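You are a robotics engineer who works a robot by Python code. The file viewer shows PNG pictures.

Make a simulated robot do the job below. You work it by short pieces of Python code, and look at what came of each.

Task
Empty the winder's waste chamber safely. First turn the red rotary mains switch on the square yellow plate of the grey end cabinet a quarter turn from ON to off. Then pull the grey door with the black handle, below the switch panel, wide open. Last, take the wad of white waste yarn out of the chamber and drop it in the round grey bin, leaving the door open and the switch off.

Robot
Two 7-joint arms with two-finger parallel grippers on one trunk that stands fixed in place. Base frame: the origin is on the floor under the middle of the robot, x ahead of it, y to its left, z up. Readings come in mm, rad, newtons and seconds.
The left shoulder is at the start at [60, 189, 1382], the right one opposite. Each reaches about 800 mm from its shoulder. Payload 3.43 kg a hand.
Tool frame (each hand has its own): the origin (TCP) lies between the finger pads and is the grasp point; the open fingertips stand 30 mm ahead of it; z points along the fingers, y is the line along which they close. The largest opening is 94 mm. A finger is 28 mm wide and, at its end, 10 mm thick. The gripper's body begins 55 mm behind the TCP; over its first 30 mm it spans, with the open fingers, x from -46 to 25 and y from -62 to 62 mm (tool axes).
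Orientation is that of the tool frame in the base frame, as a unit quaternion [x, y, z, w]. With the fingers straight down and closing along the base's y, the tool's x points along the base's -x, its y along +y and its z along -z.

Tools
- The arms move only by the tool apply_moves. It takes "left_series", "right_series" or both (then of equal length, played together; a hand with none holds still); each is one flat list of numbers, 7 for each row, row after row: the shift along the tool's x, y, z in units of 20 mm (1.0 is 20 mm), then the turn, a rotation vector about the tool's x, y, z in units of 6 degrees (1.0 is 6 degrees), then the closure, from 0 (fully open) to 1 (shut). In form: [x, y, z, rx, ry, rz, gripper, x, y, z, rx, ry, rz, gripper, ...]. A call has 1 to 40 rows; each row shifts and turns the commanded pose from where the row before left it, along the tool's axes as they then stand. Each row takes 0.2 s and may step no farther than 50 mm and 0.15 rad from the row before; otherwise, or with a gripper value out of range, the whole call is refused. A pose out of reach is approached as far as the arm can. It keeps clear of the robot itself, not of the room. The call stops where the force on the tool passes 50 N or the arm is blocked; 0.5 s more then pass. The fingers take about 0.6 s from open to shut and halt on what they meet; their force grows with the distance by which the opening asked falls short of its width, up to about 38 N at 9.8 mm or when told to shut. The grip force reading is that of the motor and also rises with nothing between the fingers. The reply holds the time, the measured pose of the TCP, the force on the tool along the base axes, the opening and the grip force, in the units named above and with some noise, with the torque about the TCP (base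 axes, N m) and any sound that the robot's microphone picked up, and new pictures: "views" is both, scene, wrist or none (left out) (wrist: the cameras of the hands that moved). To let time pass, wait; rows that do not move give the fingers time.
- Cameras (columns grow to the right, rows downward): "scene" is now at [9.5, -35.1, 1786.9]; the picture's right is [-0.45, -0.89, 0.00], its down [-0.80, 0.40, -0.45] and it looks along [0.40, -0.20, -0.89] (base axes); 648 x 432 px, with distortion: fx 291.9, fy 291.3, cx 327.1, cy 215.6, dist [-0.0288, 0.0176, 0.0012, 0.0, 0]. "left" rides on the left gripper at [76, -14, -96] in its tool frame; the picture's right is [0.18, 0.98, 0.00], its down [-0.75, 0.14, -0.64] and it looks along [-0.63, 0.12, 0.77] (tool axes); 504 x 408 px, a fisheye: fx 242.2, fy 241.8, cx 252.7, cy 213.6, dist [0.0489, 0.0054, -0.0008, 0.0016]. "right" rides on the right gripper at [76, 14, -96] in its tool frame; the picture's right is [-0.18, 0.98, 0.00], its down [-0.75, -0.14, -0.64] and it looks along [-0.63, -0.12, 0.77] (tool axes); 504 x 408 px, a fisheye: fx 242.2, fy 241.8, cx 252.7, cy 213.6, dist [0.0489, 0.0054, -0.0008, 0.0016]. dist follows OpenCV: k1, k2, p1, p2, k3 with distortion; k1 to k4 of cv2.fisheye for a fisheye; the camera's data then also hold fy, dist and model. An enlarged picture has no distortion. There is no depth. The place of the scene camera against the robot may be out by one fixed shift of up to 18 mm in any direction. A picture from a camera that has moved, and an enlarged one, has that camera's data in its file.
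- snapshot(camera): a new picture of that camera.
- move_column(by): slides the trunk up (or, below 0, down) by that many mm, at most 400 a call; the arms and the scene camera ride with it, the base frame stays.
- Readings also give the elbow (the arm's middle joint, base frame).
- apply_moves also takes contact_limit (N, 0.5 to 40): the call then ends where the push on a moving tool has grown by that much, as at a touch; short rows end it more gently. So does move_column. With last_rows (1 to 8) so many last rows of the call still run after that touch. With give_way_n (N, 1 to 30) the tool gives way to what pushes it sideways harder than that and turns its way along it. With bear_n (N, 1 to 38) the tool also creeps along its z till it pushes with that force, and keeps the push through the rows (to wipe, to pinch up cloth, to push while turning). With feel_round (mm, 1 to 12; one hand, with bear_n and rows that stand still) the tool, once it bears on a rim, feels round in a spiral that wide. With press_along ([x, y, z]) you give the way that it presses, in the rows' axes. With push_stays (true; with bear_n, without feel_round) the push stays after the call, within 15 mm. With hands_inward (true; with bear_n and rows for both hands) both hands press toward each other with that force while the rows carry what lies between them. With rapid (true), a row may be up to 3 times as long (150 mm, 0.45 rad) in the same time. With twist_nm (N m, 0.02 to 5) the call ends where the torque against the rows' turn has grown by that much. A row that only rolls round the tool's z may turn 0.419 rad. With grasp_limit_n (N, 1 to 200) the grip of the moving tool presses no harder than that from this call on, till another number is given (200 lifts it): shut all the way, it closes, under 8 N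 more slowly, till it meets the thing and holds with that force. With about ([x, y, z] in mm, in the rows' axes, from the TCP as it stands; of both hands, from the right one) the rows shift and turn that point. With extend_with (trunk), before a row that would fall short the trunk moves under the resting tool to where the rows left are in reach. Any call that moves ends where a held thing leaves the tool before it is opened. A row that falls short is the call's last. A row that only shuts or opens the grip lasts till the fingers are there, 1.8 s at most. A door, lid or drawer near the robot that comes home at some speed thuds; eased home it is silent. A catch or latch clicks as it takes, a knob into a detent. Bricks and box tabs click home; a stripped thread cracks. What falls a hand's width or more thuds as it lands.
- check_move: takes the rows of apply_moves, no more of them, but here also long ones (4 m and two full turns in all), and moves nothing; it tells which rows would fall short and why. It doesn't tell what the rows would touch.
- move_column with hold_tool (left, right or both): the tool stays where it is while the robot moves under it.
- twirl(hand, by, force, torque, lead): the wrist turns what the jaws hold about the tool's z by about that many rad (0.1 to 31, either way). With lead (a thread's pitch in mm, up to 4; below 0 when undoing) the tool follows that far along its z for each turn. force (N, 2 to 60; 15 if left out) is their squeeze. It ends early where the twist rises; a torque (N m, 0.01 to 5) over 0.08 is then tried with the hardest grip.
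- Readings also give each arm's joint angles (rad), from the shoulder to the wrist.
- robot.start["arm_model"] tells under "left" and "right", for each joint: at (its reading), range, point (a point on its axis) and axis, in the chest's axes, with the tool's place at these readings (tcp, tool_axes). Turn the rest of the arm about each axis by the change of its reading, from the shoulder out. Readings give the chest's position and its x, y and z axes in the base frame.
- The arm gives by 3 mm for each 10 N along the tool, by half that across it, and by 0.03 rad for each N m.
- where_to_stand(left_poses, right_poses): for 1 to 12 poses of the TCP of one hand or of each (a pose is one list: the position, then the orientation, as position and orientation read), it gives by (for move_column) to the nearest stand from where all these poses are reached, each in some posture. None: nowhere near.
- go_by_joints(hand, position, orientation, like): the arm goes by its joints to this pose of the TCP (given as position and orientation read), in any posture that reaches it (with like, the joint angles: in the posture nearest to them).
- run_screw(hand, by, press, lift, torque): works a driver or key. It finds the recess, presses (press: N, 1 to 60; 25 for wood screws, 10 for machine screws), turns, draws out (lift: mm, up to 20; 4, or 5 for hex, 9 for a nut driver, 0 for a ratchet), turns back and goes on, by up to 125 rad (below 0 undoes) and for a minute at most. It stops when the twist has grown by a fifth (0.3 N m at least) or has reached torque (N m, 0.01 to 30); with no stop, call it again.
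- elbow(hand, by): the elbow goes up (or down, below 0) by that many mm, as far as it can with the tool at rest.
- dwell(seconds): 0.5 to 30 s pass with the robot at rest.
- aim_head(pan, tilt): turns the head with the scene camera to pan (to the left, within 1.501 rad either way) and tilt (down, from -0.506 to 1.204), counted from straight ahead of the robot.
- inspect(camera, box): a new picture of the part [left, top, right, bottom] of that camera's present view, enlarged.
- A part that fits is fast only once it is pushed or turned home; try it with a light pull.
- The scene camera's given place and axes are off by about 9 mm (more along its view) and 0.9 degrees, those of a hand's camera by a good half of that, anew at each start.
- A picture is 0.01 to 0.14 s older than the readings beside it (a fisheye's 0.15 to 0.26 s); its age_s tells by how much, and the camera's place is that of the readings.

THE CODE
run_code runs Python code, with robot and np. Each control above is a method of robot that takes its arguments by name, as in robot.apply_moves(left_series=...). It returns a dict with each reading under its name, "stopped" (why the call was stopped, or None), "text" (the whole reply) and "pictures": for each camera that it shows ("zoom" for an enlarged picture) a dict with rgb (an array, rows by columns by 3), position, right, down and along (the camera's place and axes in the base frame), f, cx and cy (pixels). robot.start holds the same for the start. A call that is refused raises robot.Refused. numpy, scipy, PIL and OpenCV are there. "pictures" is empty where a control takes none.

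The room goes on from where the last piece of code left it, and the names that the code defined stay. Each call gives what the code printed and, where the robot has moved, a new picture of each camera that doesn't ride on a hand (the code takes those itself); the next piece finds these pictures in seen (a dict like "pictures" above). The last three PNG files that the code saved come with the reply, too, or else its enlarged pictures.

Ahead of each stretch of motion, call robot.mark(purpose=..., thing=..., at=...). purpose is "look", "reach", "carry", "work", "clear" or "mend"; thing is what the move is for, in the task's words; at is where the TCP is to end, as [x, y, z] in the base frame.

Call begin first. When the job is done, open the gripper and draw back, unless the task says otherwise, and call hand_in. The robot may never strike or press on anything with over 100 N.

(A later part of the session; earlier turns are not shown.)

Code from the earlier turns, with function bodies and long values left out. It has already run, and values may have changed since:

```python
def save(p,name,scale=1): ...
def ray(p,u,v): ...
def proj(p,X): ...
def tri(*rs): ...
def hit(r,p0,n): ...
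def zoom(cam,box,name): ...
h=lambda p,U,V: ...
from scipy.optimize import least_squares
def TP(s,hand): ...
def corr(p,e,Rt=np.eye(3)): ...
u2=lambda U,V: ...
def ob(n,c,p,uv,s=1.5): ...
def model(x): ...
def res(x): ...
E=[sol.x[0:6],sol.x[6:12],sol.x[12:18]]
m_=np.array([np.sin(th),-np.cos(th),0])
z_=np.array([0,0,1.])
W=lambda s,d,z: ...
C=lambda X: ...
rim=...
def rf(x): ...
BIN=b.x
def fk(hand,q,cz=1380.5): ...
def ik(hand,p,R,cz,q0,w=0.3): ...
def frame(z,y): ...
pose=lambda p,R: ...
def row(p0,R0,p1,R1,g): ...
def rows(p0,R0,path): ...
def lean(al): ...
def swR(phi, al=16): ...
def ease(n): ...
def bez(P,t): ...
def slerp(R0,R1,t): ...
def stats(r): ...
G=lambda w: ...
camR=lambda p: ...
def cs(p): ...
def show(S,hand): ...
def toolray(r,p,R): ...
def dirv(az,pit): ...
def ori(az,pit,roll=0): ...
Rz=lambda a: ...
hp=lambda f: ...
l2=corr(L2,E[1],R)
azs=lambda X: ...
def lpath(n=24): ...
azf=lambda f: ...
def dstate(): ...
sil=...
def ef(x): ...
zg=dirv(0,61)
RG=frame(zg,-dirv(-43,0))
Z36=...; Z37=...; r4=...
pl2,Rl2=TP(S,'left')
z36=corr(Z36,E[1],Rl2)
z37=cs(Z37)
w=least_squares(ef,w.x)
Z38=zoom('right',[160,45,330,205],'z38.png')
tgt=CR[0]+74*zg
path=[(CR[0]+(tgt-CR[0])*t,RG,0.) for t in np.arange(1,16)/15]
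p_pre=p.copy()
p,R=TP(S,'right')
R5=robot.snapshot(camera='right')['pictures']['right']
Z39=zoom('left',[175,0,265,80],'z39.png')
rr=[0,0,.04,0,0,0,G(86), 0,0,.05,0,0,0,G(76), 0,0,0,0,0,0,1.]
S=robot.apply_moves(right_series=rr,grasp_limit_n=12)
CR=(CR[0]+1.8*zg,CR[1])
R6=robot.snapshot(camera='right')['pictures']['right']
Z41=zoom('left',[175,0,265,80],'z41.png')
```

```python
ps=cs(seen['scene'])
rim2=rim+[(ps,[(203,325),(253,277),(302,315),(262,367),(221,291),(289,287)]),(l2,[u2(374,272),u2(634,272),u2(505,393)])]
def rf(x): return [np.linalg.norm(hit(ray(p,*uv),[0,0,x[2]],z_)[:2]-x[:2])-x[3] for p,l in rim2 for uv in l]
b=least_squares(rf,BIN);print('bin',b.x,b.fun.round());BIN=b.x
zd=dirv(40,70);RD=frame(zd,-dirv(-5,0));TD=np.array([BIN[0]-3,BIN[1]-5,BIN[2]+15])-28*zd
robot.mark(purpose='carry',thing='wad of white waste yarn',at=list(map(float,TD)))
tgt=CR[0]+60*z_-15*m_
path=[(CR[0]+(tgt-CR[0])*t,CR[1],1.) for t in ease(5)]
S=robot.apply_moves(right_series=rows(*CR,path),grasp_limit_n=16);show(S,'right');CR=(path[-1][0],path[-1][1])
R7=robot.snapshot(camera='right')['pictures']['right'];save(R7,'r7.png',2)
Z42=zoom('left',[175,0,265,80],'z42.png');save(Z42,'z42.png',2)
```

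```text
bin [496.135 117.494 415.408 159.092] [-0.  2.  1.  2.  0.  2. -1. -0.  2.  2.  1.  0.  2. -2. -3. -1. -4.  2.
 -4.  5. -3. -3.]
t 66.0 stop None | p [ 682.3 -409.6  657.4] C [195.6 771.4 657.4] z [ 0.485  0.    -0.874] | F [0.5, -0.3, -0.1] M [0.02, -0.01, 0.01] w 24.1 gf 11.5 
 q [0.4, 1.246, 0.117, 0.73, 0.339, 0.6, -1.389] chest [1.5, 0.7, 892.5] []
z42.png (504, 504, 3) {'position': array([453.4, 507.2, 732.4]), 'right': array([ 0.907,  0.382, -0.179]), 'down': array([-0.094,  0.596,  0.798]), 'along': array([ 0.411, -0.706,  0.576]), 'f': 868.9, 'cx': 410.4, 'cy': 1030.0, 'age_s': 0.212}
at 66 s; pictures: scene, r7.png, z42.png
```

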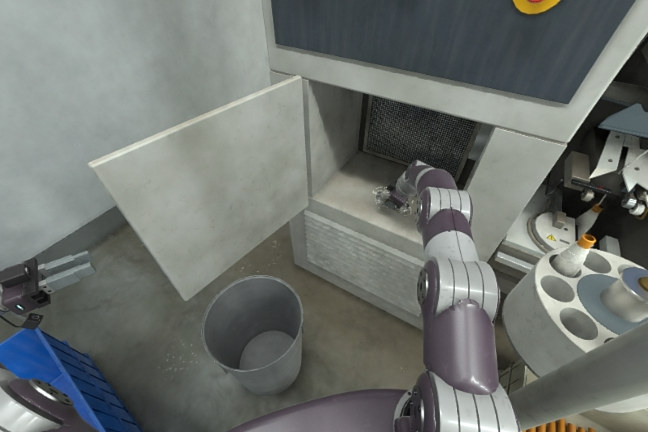

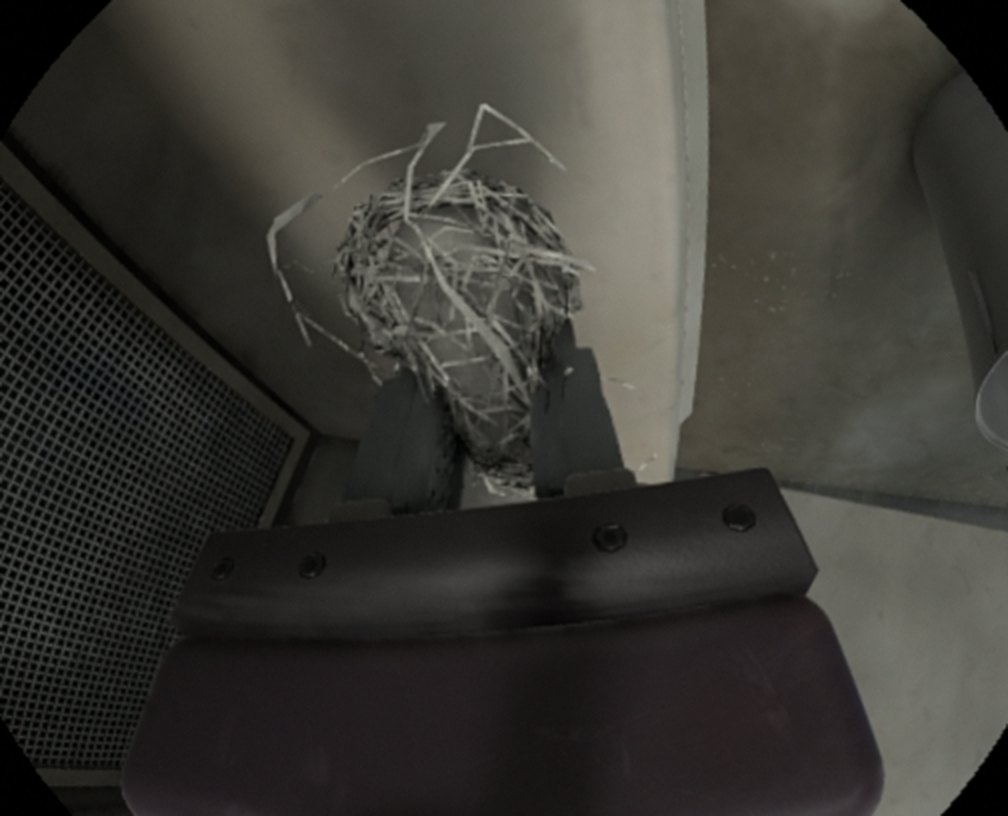

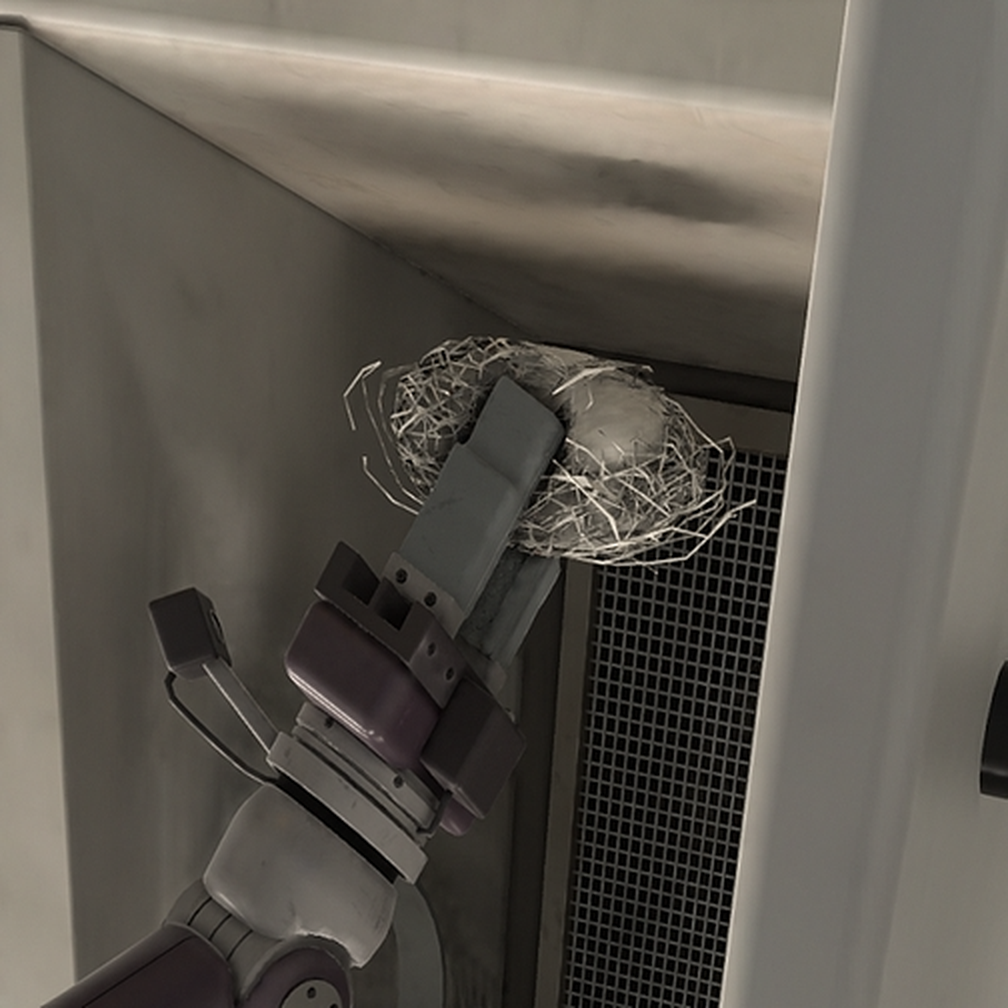

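```python
p,R=CR
path=[(bez([p,p-200*m_+10*z_,TD+190*z_+25*m_,TD],t),slerp(R,RD,t),1.) for t in ease(23)]
rr=rows(*CR,path);ck=robot.check_move(right_series=rr)['text'];print(stats(rr),ck)
ok=True
for P_,R_,g in path:
    c=P_+28*R_[:,2];r_=np.linalg.norm(c[:2]-BIN[:2])
    if (80<r_<240 and c[2]-45<BIN[2]+15) or (C(c)[1]>640 and c[2]-45<560): ok=False;print('tight',C(c),r_)
if ok and ck.startswith('every'):
    S=robot.apply_moves(right_series=rr);show(S,'right');CR=(path[-1][0],path[-1][1])
    p,R=TP(S,'right');print('wad vs bin',p+28*R[:,2]-BIN[:3])
    R8=robot.snapshot(camera='right')['pictures']['right'];save(R8,'r8.png',2)
    Z43=zoom('scene',[170,240,350,410],'z43.png')
```

```text
(23, np.float64(42.095556011571716), np.float64(0.04251848160950385)) every row is in reach
t 71.2 stop None | p [486.3 108.8 456.8] C [421.8 265.4 456.8] z [ 0.264  0.216 -0.94 ] | F [-0.1, -0.1, 0.1] M [0.03, 0.0, 0.01] w 20.4 gf 13.5 
 q [-0.597, 1.375, 0.202, 1.176, 0.681, 0.051, -1.532] chest [1.8, 1.2, 892.8] []
wad vs bin [-2.443 -2.643 15.072]
z43.png (436, 648, 3) {'position': array([  41.7,  -22.4, 1325.3]), 'right': array([-0.247, -0.969,  0.003]), 'down': array([-0.696,  0.175, -0.696]), 'along': array([ 0.674, -0.173, -0.718]), 'f': 739.8, 'cx': 495.8, 'cy': -62.0, 'age_s': 0.104}
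at 71 s; pictures: scene, r8.png, z43.png
```

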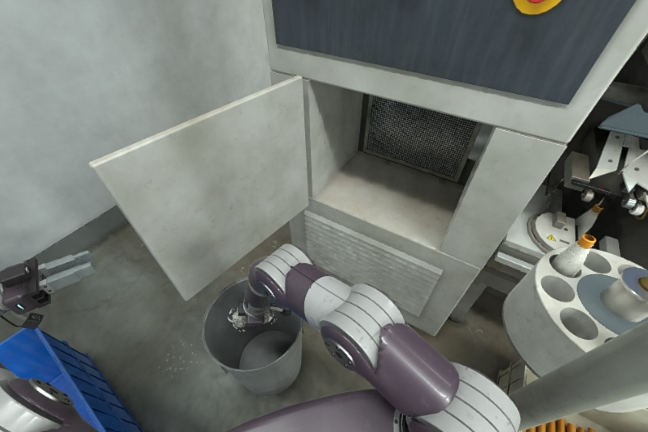

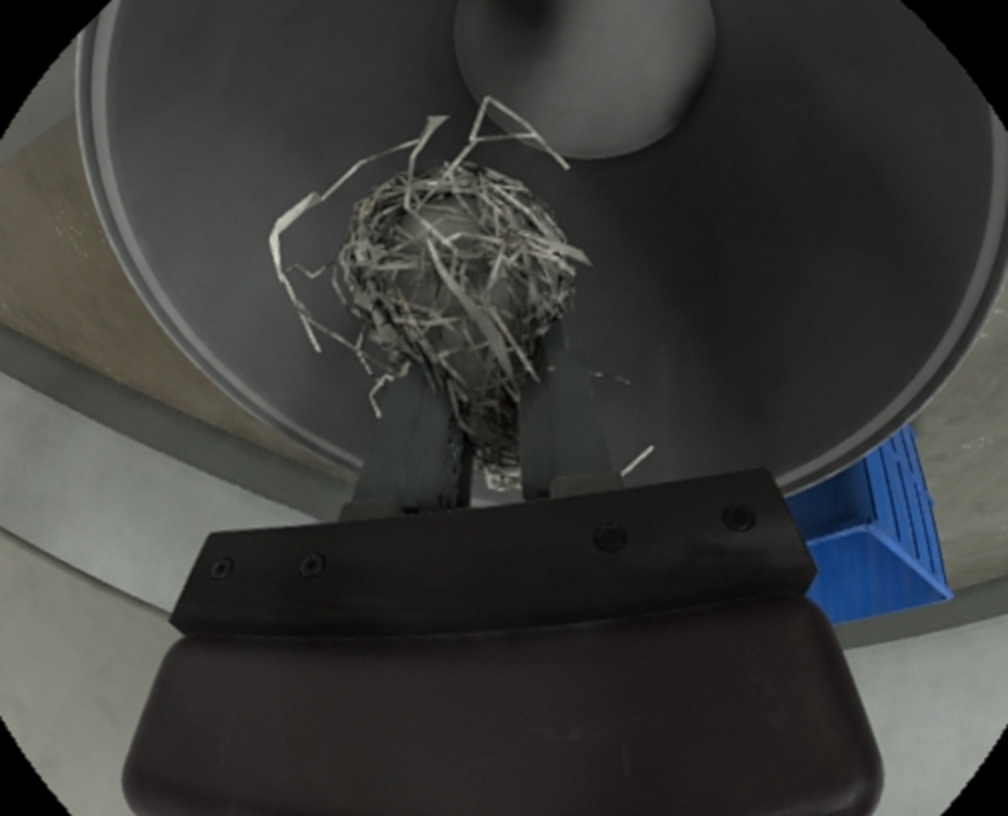

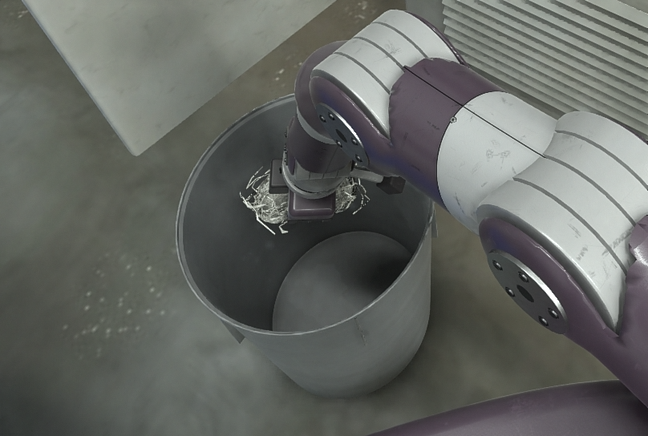

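```python
END=np.array([450,-90,700.])
robot.mark(purpose='clear',thing='wad of white waste yarn',at=list(map(float,END)))
S=robot.apply_moves(right_series=[0,0,0,0,0,0,0.],grasp_limit_n=200);show(S,'right')
R9=robot.snapshot(camera='right')['pictures']['right'];save(R9,'r9.png',2)
Z44=zoom('scene',[170,240,350,410],'z44.png')
```

```text
t 72.0 stop None | p [486.4 108.6 456.8] C [421.7 265.6 456.8] z [ 0.264  0.222 -0.939] | F [-0.8, 0.2, 0.5] M [-0.01, -0.03, -0.03] w 94.0 gf 0.0 
 q [-0.593, 1.347, 0.265, 1.134, 0.71, 0.056, -1.56] chest [1.8, 1.2, 892.8] []
z44.png (436, 648, 3) {'position': array([  41.7,  -22.4, 1325.3]), 'right': array([-0.247, -0.969,  0.003]), 'down': array([-0.696,  0.175, -0.696]), 'along': array([ 0.674, -0.173, -0.718]), 'f': 739.8, 'cx': 495.8, 'cy': -62.0, 'age_s': 0.116}
at 72 s; pictures: scene, r9.png, z44.png
```

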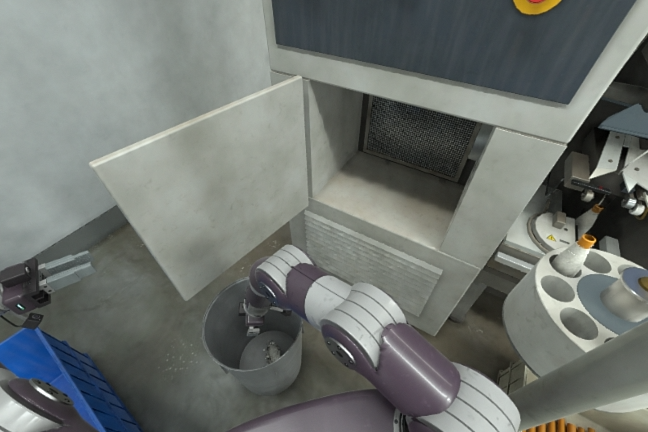

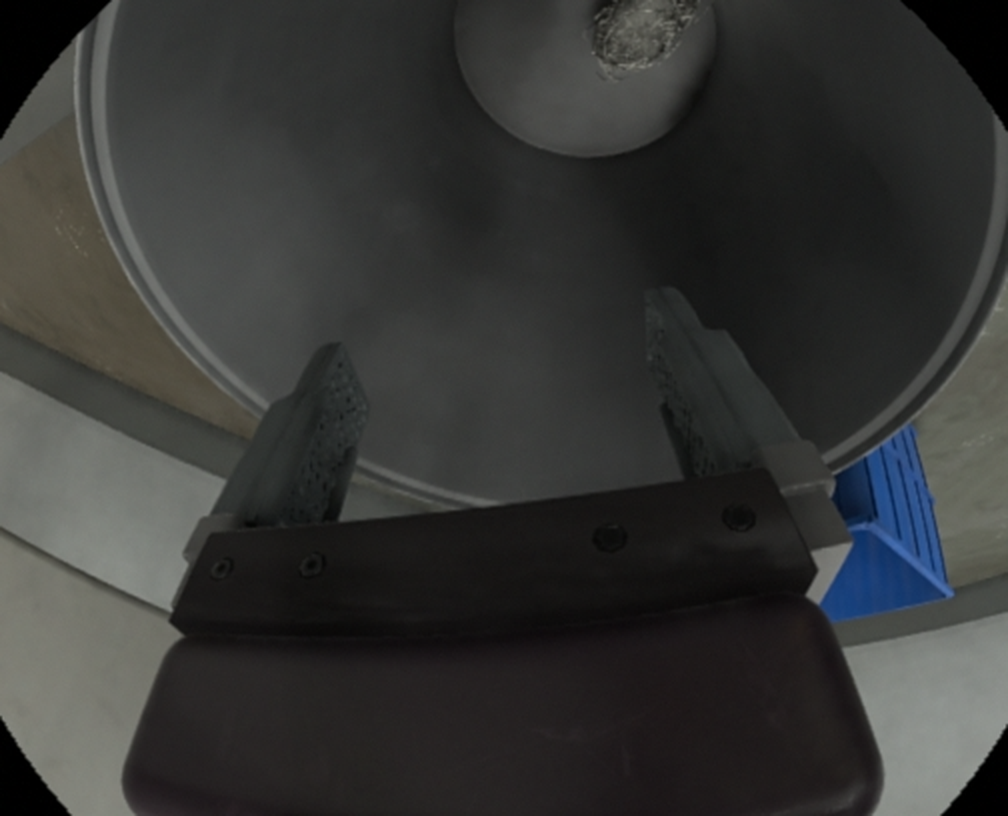

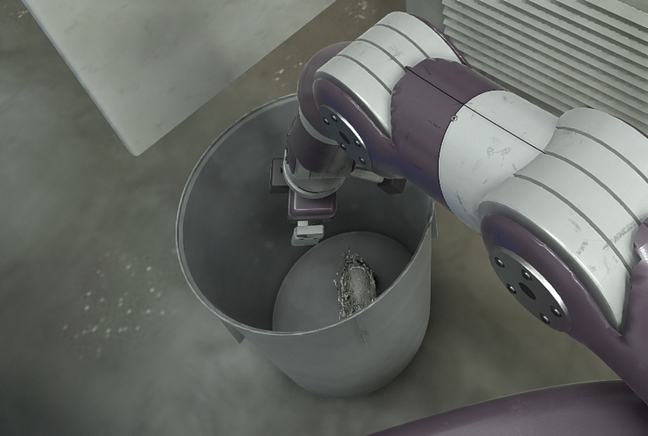

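```python
p,R=CR
path=[(bez([p,p+150*z_-[30,25,0],END],t),slerp(R,Rz(-20)@R,t),0.) for t in ease(11)]
rr=rows(*CR,path);ll=[0,0,0,0,0,0,0.]*len(path)
ck=robot.check_move(right_series=rr)['text'];print(stats(rr),ck)
if ck.startswith('every'):
    S=robot.apply_moves(right_series=rr,left_series=ll);show(S,'right');show(S,'left')
Z45=zoom('scene',[170,240,350,410],'z45.png')
Z46=zoom('left',[135,150,295,260],'z46.png')
Z47=zoom('left',[235,185,285,245],'z47.png')
z47=corr(Z47,E[1],TP(S,'left')[1])
print('OFF tip',proj(z47,W(469+21,680,1250.5+21)),'ON tip',proj(z47,W(469-21,680,1250.5+21)))
```

```text
(11, np.float64(39.51826876941037), np.float64(0.043396853224566226)) every row is in reach
t 77.2 stop None | p [448.3 -88.3 698.7] C [255.9 378.5 698.7] z [ 0.323  0.113 -0.939] | F [0.0, 0.2, -0.2] M [0.01, -0.03, -0.02] w 94.0 gf 0.1 
 q [-0.23, 0.337, 0.468, 1.934, 0.613, 0.066, -1.477] chest [1.9, 0.2, 893.4] []
t 77.2 stop None | p [504.2 419.  800.5] C [653.   57.9 800.5] z [ 0.377 -0.923 -0.069] | F [0.5, -0.5, 0.7] M [-0.01, -0.02, 0.01] w 94.0 gf 0.1 
 q [0.852, 1.255, 0.103, 0.819, -1.906, -1.906, 0.887] chest [1.9, 0.2, 893.4] []
z45.png (436, 648, 3) {'position': array([  41.3,  -23.3, 1325.3]), 'right': array([-0.247, -0.969,  0.002]), 'down': array([-0.696,  0.176, -0.696]), 'along': array([ 0.674, -0.173, -0.718]), 'f': 739.8, 'cx': 495.8, 'cy': -62.0, 'age_s': 0.099}
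z46.png (504, 504, 3) {'position': array([453.8, 508.9, 729.3]), 'right': array([ 0.906,  0.382, -0.18 ]), 'down': array([-0.094,  0.598,  0.796]), 'along': array([ 0.412, -0.705,  0.578]), 'f': 707.6, 'cx': 376.6, 'cy': 280.0, 'age_s': 0.185}
z47.png (504, 504, 3) {'position': array([453.8, 508.9, 729.3]), 'right': array([ 0.906,  0.382, -0.18 ]), 'down': array([-0.094,  0.598,  0.796]), 'along': array([ 0.412, -0.705,  0.578]), 'f': 1880.2, 'cx': 194.2, 'cy': 240.8, 'age_s': 0.185}
OFF tip [[185.104 270.534]] ON tip [[107.79  240.387]]
at 77 s; pictures: scene, z45.png, z46.png, z47.png
```

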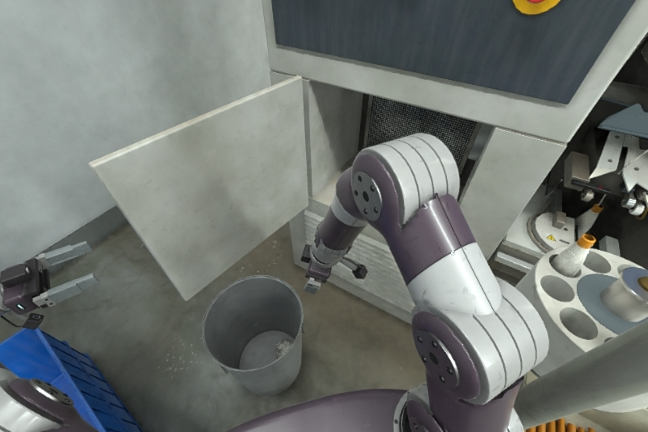

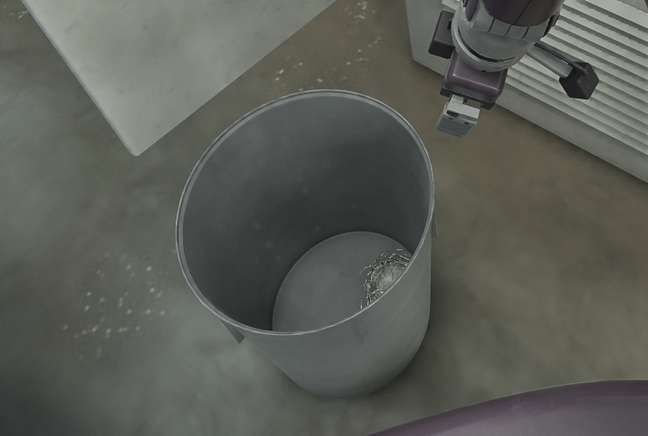

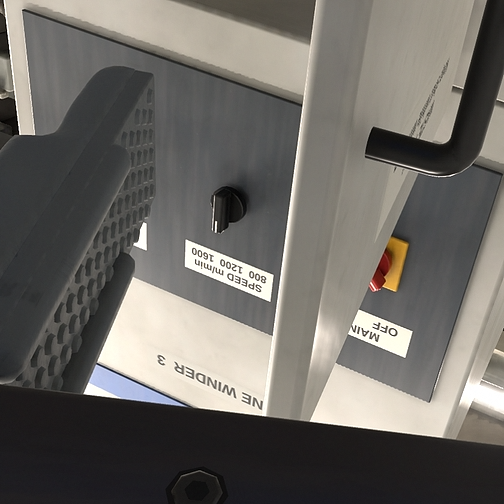

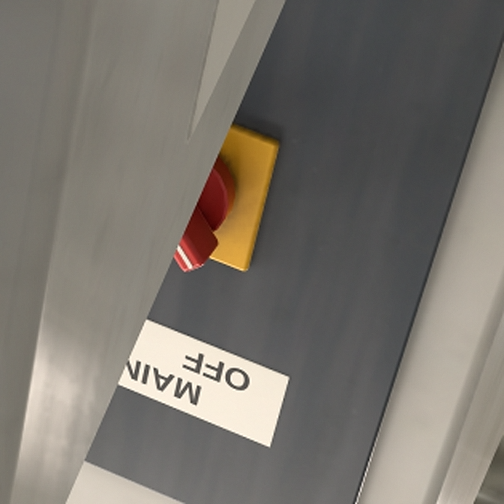

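Request:
hand_in()

```text
Handed in.
```

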